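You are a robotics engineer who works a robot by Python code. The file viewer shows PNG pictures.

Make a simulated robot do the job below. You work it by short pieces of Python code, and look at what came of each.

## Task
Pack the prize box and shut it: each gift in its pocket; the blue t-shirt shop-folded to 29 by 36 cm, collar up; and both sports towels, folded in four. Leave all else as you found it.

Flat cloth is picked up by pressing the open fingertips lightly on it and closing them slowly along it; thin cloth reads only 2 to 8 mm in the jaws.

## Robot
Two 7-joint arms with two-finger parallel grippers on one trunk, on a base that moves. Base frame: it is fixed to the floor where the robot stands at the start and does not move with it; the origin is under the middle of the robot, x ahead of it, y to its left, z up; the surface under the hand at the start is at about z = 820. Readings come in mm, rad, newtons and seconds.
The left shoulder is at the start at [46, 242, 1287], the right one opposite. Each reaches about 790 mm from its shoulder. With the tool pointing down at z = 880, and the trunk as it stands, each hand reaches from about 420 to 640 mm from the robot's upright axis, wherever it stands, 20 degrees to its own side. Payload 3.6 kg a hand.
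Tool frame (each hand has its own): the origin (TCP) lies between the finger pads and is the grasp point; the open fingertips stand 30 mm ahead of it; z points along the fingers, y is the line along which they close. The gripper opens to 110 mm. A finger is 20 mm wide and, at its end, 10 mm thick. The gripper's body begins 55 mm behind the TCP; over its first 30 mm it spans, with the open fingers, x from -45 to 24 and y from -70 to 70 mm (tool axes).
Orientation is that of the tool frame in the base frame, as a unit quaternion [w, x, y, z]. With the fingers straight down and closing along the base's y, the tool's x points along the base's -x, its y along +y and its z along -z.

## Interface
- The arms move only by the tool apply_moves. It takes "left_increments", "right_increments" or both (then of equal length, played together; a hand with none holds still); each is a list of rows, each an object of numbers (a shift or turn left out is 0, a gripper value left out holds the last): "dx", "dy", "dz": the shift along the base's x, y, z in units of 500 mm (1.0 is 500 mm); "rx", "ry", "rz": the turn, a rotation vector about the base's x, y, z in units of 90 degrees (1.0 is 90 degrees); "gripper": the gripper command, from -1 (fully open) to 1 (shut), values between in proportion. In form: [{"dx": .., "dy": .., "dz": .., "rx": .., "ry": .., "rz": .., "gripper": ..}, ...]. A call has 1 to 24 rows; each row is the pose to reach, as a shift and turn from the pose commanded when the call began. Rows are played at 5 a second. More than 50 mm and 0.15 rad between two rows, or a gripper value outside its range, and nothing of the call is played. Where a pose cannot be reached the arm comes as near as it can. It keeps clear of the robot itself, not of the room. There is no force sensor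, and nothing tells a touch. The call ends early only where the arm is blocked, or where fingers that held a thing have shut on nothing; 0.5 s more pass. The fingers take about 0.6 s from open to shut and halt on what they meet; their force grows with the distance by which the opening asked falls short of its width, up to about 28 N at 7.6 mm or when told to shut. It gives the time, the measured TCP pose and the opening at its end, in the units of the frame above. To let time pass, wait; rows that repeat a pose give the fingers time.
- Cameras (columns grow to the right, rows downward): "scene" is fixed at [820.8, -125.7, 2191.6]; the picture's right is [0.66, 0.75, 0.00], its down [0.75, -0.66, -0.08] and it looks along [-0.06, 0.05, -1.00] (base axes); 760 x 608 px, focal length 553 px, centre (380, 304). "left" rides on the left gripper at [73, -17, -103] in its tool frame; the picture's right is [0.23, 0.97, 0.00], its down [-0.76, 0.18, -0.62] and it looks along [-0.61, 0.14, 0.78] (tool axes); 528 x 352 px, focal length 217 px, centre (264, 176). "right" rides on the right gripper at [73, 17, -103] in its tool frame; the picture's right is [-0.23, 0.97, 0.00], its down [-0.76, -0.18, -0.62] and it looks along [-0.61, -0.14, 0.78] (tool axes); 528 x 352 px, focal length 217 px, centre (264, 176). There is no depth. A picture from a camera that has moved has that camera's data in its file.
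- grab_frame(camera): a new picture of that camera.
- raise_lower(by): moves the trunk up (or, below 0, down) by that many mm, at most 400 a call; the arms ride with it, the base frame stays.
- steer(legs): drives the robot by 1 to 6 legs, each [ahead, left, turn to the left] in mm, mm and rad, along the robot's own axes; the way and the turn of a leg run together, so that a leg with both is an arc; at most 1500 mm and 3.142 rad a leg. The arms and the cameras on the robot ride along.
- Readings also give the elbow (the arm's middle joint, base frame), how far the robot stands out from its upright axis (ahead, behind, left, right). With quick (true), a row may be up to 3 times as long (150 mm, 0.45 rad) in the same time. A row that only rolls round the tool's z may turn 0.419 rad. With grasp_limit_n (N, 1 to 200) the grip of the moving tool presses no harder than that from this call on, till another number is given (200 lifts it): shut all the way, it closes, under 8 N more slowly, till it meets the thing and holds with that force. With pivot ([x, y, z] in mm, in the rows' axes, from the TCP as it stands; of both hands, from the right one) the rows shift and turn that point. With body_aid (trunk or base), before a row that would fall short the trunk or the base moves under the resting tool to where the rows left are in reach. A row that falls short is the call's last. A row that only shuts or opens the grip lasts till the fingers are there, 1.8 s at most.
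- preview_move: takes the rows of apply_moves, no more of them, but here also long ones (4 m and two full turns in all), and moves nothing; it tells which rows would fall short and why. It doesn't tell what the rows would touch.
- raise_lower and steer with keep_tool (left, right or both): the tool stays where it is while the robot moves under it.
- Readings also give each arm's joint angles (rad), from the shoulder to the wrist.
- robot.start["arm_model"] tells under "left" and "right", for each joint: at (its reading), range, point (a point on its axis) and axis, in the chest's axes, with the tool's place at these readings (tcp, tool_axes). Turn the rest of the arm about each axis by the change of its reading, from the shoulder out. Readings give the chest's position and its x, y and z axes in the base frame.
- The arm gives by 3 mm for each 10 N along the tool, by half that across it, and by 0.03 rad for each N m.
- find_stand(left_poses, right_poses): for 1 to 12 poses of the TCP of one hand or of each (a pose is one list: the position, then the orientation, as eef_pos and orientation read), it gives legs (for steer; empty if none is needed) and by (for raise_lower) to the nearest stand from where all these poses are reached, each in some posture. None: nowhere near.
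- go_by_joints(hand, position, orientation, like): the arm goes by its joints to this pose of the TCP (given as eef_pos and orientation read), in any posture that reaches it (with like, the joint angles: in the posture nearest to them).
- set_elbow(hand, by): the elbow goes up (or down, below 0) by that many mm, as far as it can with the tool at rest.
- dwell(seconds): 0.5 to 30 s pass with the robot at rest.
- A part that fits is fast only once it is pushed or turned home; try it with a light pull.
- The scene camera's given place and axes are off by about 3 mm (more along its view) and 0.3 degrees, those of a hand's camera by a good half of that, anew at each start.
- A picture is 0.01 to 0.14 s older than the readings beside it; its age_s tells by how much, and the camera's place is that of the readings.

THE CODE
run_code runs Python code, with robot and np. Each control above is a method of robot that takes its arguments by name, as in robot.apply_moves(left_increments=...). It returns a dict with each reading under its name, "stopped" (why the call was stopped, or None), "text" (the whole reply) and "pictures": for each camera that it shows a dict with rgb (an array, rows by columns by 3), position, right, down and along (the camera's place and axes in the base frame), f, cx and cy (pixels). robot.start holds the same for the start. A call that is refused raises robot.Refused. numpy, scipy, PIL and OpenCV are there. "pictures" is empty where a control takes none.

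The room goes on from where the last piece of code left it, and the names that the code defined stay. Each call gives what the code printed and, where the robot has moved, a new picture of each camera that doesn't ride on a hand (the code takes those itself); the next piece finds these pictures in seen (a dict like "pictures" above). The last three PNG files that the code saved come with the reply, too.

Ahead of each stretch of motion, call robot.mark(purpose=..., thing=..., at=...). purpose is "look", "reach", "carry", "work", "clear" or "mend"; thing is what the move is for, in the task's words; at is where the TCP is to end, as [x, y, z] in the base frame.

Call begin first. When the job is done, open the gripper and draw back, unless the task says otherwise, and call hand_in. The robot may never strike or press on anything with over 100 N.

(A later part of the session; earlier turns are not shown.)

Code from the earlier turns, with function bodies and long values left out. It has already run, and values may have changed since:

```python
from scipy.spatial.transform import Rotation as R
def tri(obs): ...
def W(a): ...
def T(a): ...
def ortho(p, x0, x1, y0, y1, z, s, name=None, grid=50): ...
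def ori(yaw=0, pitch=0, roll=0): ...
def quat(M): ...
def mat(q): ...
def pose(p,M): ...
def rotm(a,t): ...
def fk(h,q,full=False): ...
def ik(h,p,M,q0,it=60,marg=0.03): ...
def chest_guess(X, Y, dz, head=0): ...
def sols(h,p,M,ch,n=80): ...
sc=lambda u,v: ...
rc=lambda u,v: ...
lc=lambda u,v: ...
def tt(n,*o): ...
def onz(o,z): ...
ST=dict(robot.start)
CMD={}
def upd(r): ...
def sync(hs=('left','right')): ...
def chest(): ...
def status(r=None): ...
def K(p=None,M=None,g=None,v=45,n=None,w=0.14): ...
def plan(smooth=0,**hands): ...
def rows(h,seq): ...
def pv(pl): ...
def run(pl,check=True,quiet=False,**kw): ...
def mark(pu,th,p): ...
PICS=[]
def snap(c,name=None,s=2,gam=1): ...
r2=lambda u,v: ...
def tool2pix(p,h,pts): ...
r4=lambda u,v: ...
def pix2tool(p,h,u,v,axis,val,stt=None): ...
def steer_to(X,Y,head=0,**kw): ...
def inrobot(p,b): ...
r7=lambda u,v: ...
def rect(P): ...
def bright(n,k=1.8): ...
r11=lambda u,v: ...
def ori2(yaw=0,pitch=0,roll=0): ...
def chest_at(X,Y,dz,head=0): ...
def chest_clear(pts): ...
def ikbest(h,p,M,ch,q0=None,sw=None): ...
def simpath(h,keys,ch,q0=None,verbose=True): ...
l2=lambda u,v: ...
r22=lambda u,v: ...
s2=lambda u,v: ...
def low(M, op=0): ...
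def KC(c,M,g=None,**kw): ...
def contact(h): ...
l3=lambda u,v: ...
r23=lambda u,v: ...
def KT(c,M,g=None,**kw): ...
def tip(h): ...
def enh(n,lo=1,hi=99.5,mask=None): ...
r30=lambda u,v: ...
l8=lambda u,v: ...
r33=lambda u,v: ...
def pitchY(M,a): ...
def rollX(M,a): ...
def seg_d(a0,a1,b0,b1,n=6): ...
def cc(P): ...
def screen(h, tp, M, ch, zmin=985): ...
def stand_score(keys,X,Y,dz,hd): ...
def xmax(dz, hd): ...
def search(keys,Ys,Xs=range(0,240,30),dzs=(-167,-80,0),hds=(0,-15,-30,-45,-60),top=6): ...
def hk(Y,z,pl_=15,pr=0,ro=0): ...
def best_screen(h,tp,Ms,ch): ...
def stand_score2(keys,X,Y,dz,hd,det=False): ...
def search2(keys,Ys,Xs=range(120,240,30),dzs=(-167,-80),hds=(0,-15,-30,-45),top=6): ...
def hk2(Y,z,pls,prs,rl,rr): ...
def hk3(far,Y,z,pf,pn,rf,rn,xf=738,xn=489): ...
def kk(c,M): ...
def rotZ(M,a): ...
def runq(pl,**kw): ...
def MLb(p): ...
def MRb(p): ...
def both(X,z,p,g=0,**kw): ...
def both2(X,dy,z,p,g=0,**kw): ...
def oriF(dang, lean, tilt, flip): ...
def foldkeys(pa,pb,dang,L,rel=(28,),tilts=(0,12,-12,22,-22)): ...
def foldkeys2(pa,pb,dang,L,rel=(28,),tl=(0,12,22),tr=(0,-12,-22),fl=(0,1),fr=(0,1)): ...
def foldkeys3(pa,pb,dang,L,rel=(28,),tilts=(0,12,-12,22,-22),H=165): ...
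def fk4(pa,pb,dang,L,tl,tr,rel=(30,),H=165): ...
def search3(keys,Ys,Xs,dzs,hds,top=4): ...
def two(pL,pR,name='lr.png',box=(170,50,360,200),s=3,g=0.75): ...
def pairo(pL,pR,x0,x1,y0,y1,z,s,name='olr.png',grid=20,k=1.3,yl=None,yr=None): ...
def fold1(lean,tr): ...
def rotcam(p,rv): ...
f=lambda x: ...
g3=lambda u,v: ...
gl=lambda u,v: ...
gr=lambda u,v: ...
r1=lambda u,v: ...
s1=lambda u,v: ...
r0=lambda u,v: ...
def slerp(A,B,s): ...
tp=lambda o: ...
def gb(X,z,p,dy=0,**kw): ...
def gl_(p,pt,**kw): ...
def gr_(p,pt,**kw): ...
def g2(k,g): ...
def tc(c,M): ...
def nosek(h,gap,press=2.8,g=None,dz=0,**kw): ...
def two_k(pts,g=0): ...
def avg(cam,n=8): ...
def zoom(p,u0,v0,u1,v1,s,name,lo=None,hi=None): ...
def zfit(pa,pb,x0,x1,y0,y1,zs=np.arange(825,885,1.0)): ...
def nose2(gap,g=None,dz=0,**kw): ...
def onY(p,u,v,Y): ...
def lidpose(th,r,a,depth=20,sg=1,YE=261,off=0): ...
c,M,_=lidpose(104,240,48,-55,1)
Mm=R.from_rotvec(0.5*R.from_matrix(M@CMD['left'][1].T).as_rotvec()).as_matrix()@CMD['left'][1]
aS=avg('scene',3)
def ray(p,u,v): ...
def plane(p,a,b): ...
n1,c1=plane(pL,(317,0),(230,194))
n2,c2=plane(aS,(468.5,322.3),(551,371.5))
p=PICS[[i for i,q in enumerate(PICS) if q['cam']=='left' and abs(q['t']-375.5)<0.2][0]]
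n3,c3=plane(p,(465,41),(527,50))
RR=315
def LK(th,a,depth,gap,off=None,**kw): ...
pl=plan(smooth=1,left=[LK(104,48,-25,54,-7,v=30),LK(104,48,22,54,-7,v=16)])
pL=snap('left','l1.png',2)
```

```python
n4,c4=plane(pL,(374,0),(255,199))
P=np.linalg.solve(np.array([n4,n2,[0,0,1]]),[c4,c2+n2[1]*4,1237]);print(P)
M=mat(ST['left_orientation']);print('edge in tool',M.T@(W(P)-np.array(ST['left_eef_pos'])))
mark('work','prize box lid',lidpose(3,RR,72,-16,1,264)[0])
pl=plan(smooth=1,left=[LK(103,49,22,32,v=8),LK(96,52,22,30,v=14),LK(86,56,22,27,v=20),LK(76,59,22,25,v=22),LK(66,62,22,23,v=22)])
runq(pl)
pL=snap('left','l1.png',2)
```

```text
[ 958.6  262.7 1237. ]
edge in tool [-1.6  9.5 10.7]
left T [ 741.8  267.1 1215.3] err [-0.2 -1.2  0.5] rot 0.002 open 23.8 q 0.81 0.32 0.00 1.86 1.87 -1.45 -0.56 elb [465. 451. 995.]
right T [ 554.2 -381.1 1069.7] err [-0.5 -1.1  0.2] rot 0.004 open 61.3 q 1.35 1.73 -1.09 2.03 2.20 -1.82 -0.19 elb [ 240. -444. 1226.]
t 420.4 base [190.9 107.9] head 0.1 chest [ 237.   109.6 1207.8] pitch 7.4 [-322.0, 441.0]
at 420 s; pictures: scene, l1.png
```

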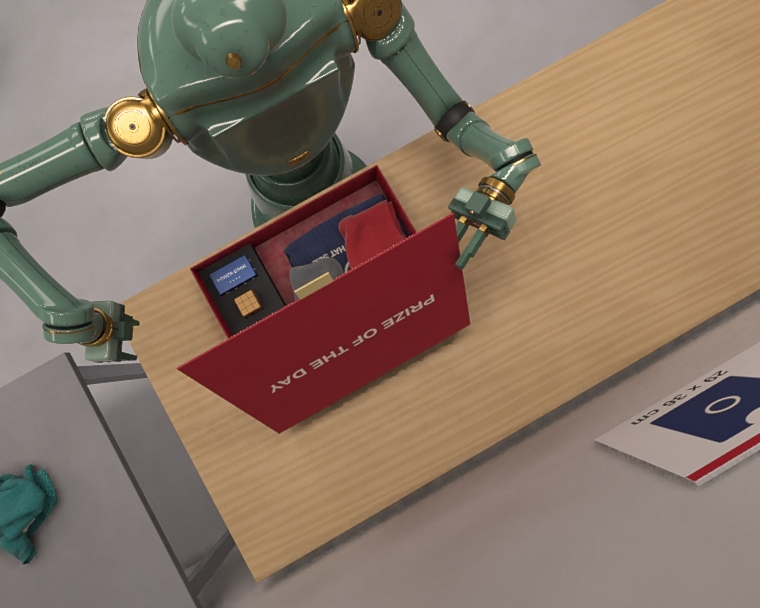

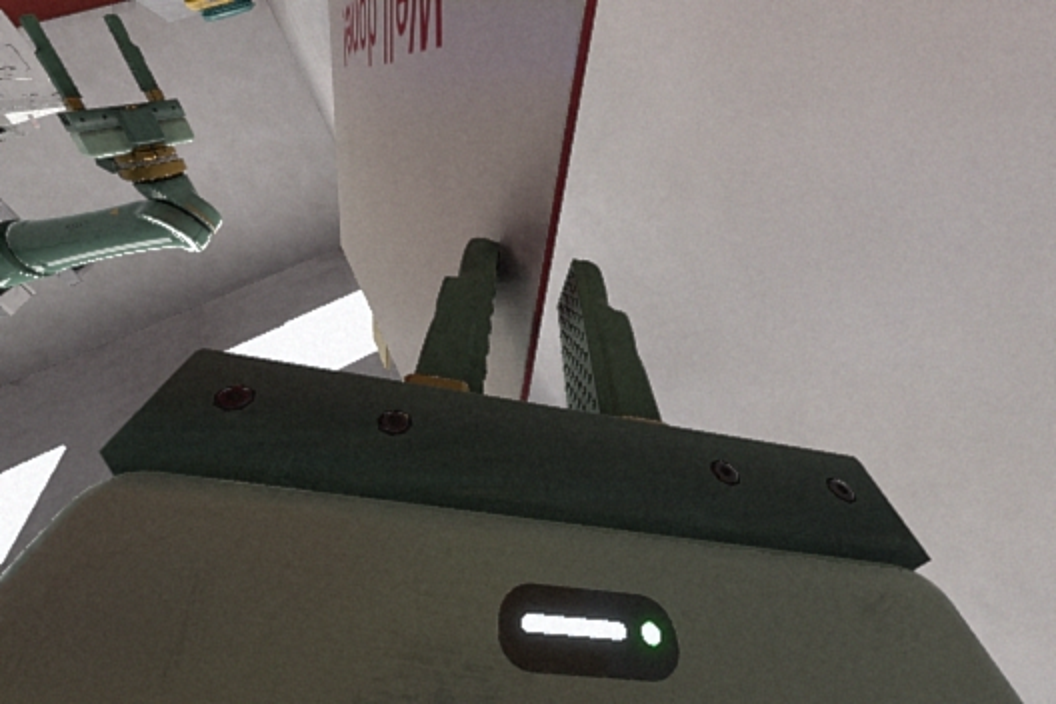

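```python
pl=plan(smooth=1,left=[LK(54,65,22,21,v=24),LK(42,68,21,19,v=24),LK(30,70,20,18,-3,v=24),LK(18,72,19,17,-1,v=22),LK(10,73,18,17,0,v=16),LK(6,73,18,17,0,v=11)])
runq(pl)
print(tip('left'))
pL=snap('left','l1.png',2)
```

```text
left T [561.8 274.1 963.5] err [-0.5 -1.4  0.6] rot 0.005 open 18.1 q -0.02 0.05 0.32 2.04 2.26 -1.89 -2.10 elb [236. 375. 894.]
right T [ 554.3 -380.9 1069.7] err [-0.5 -0.9  0.2] rot 0.004 open 61.3 q 1.35 1.73 -1.09 2.03 2.19 -1.81 -0.19 elb [ 240. -444. 1227.]
t 424.2 base [191.  107.9] head 0.1 chest [ 237.   109.8 1208.5] pitch 7.4 [-322.0, 441.0]
[570.6 245.4 963.4]
at 424 s; pictures: scene, l1.png
```

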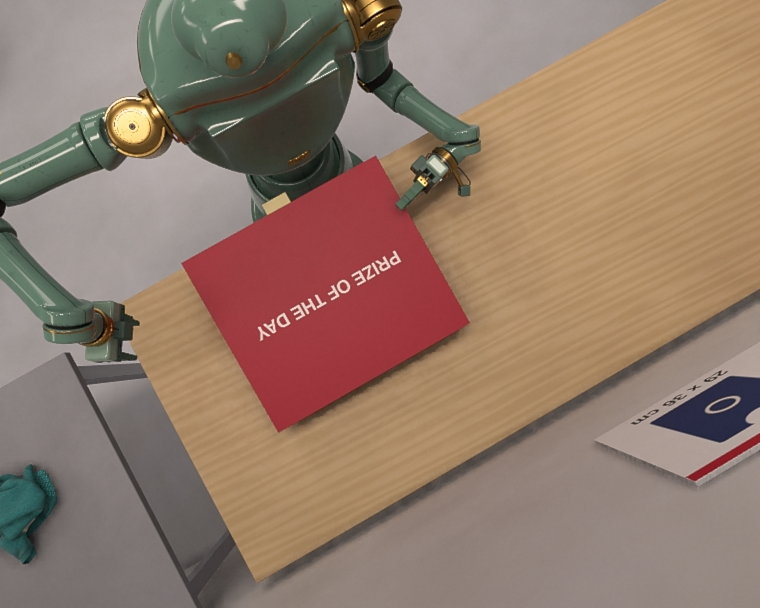

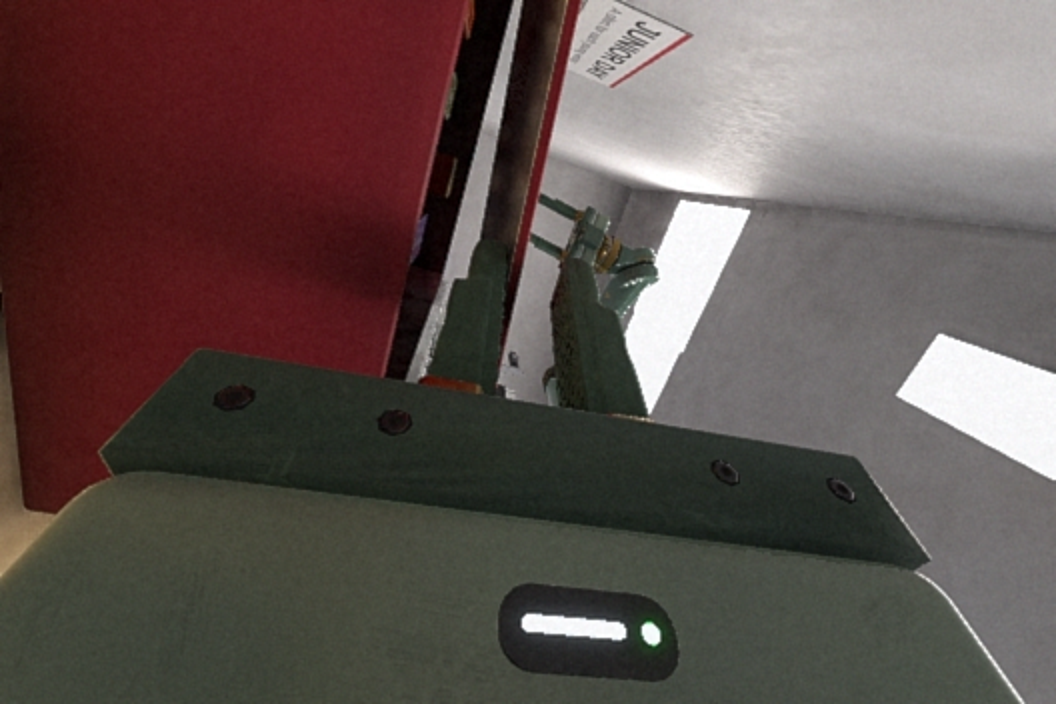

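```python
for uv in [(232,0),(215,90),(194,185)]: print('rim',[onY(pL,*uv,Y).round(1) for Y in (260,264,268)])
for uv in [(284,0),(266,92),(254,150)]: print('lid under',[onY(pL,*uv,Y).round(1) for Y in (260,264,268)])
zoom(pL,180,90,300,210,7,'c.png',0,150)
```

```text
rim [array([636.4, 260. , 925. ]), array([635.2, 264. , 925.5]), array([634.1, 268. , 926. ])]
rim [array([593.2, 260. , 926.6]), array([593.4, 264. , 927. ]), array([593.6, 268. , 927.4])]
rim [array([532.1, 260. , 926.8]), array([534.1, 264. , 927.2]), array([536.2, 268. , 927.6])]
lid under [array([645.1, 260. , 949.7]), array([643.7, 264. , 949.4]), array([642.3, 268. , 949.1])]
lid under [array([601. , 260. , 954.4]), array([601., 264., 954.]), array([600.9, 268. , 953.6])]
lid under [array([566. , 260. , 957.8]), array([567. , 264. , 957.3]), array([568. , 268. , 956.8])]
at 424 s; pictures: c.png
```

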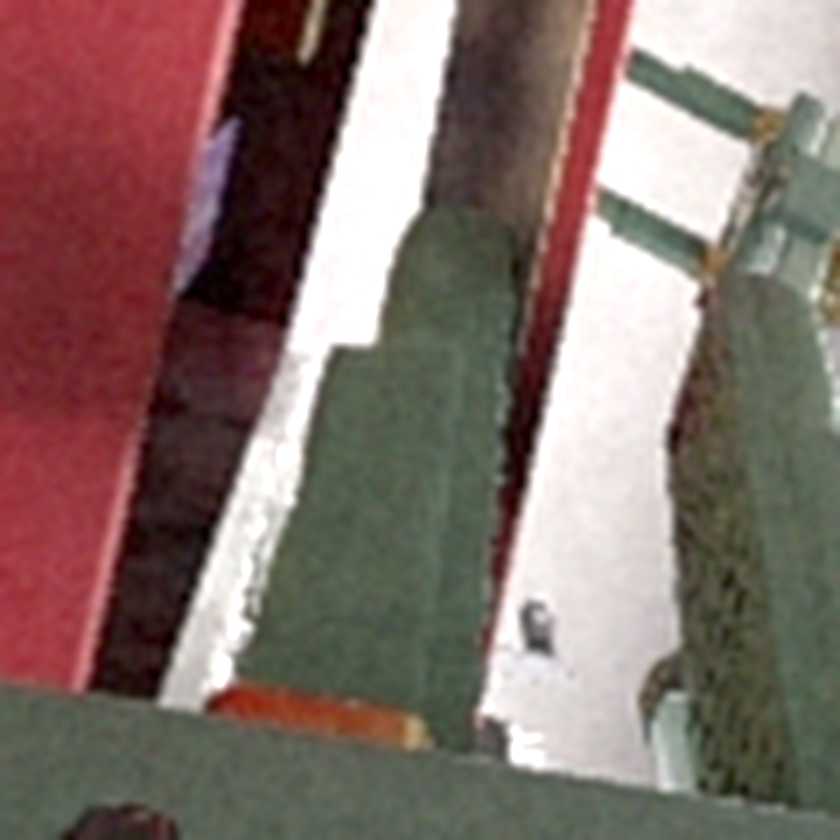

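```python
pl=plan(smooth=0,left=[LK(3.7,73,12,17,0,v=6),LK(3.5,73,-12,17,0,v=6),LK(3.5,73,-24,17,0,v=8)])
runq(pl)
print(tip('left'))
pL=snap('left','l1.png',2)
```

```text
left T [548.9 314.5 949.9] err [ 0.1 -1.1  0.7] rot 0.004 open 17.8 q -0.06 0.12 0.40 1.98 2.40 -1.95 -2.17 elb [225. 399. 898.]
right T [ 554.2 -381.  1069.7] err [-0.6 -1.   0.2] rot 0.004 open 61.3 q 1.35 1.73 -1.09 2.03 2.19 -1.81 -0.19 elb [ 240. -444. 1227.]
t 426.7 base [190.9 107.9] head 0.1 chest [ 237.   109.7 1208.5] pitch 7.4 [-322.0, 441.0]
[557.8 285.8 950. ]
at 427 s; pictures: scene, l1.png
```

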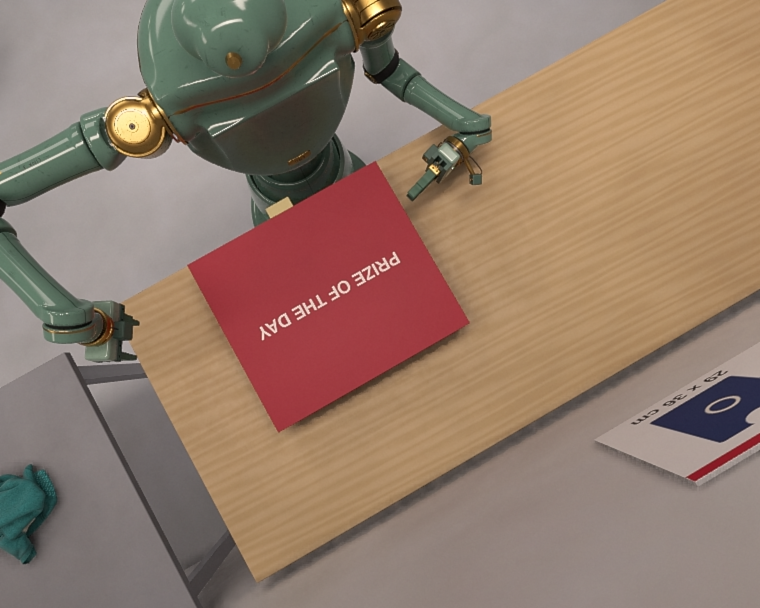

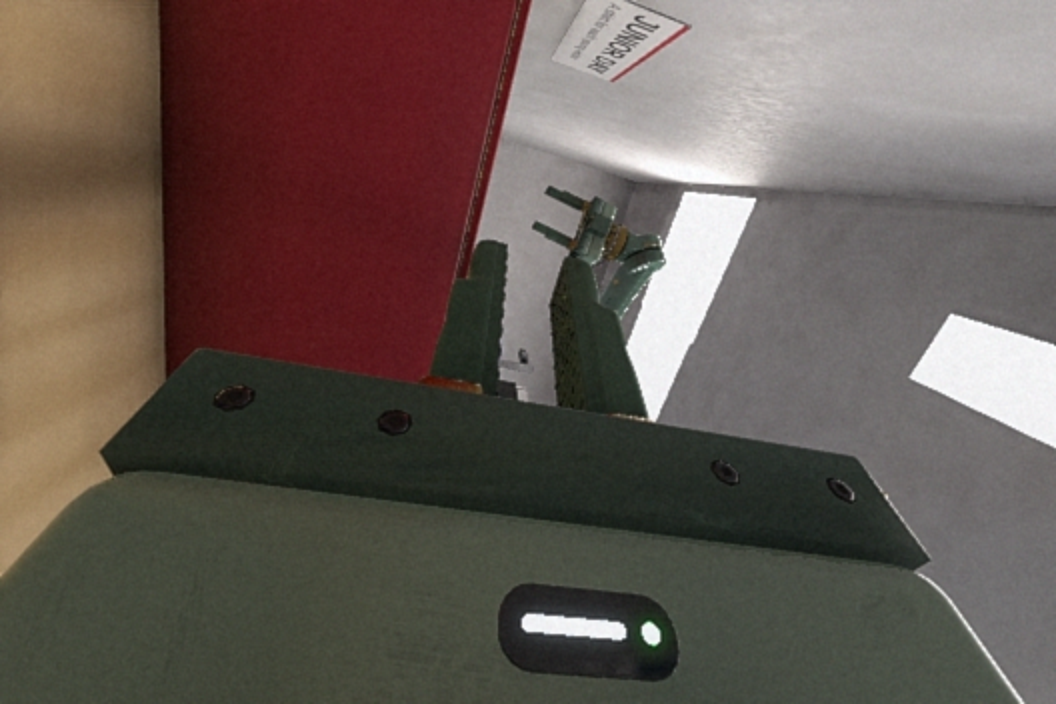

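```python
zoom(pL,200,0,300,150,6,'c.png',0,120)
mark('clear','prize box lid',(545,420,1020))
M=CMD['left'][1]
runq(plan(smooth=1,left=[KT((548,335,970),M,50,v=25),KT((555,390,1020),M,90,v=30)]))
pL=snap('left','l1.png',2);pR=snap('right','r1.png',2)
```

```text
left T [ 546.1  417.6 1021.3] err [-0.2 -1.1  1.3] rot 0.005 open 90.5 q -0.04 0.44 0.55 1.94 2.72 -1.94 -2.04 elb [234. 499. 931.]
right T [ 554.2 -380.9 1069.7] err [-0.6 -0.9  0.2] rot 0.004 open 61.3 q 1.35 1.73 -1.10 2.03 2.19 -1.81 -0.19 elb [ 240. -444. 1227.]
t 428.4 base [190.9 107.9] head 0.1 chest [ 236.9  109.7 1208.8] pitch 7.4 [-322.0, 441.0]
at 428 s; pictures: scene, c.png, l1.png, r1.png
```

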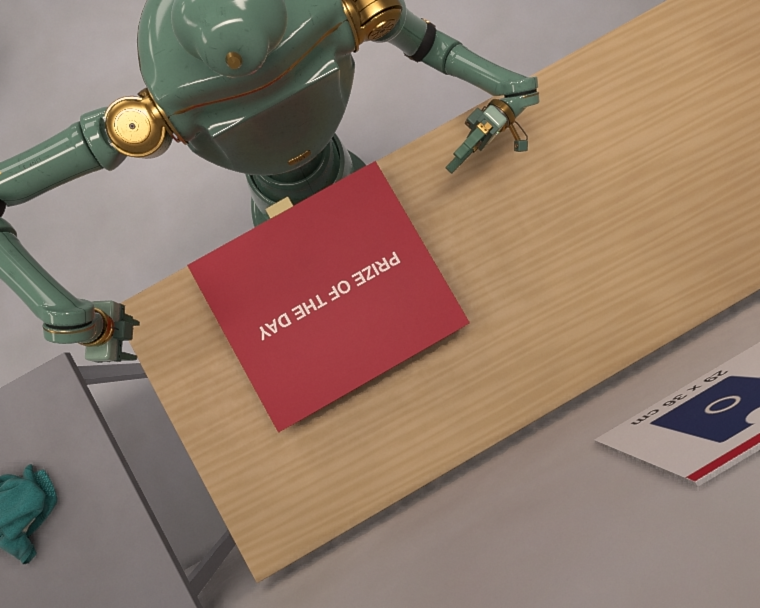

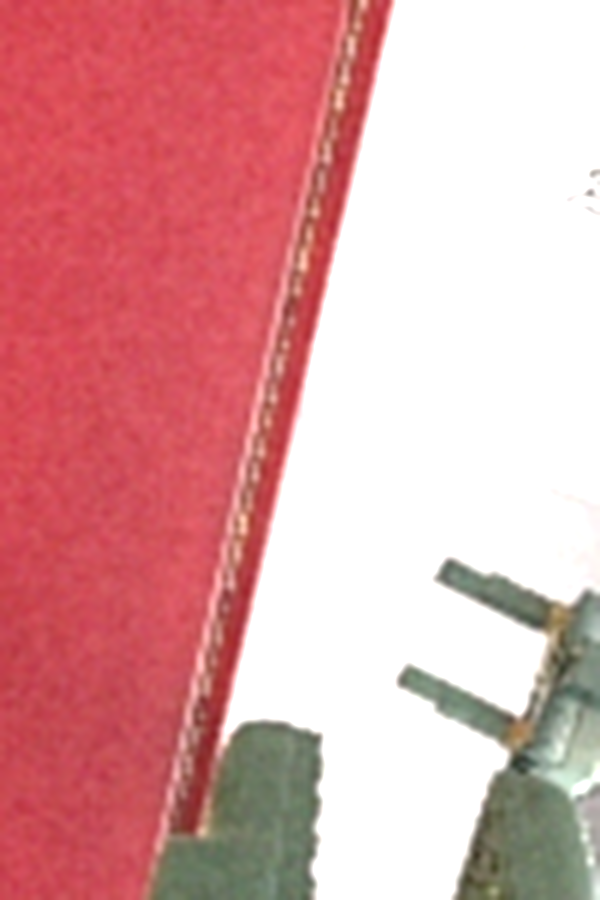

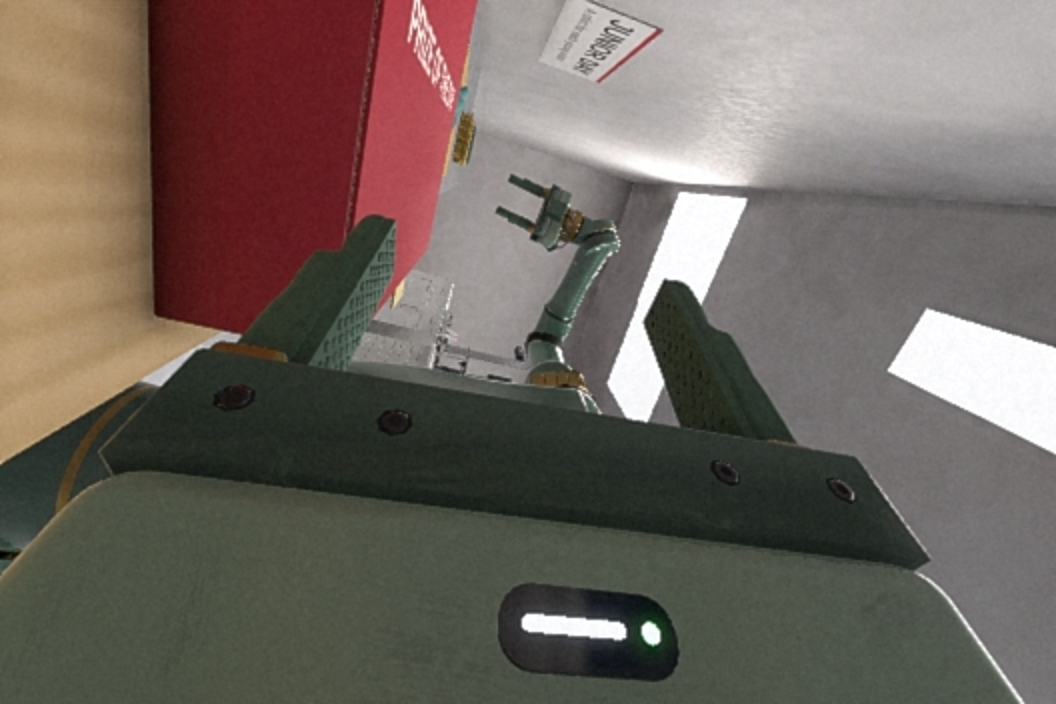

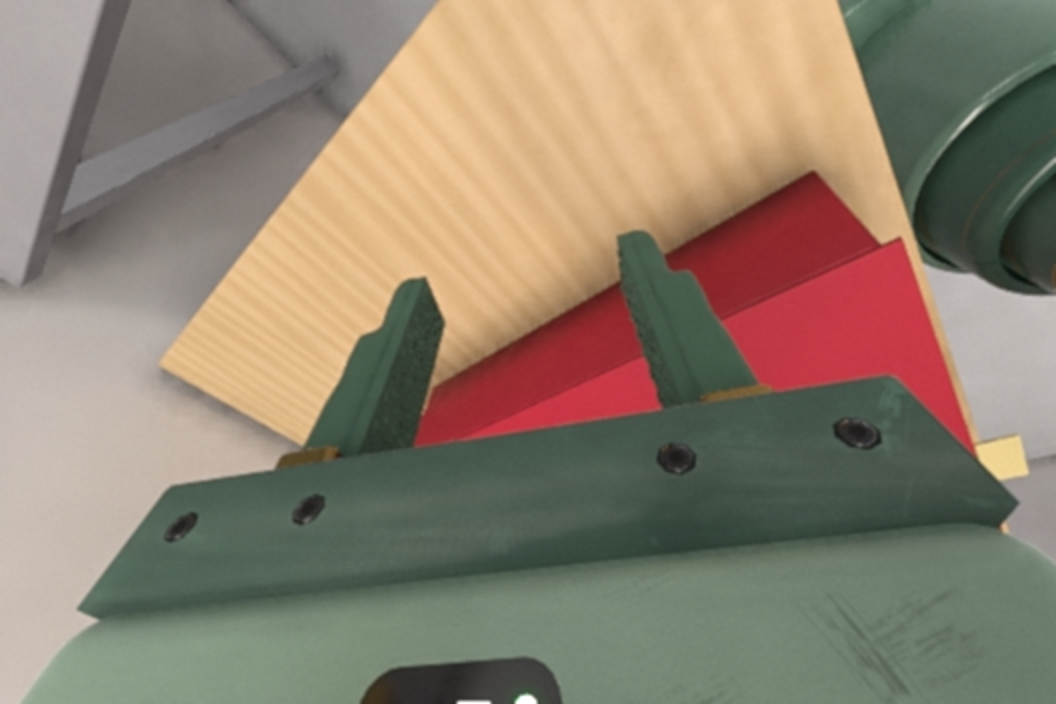

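Request:
hand_in()

```text
Handed in.
```

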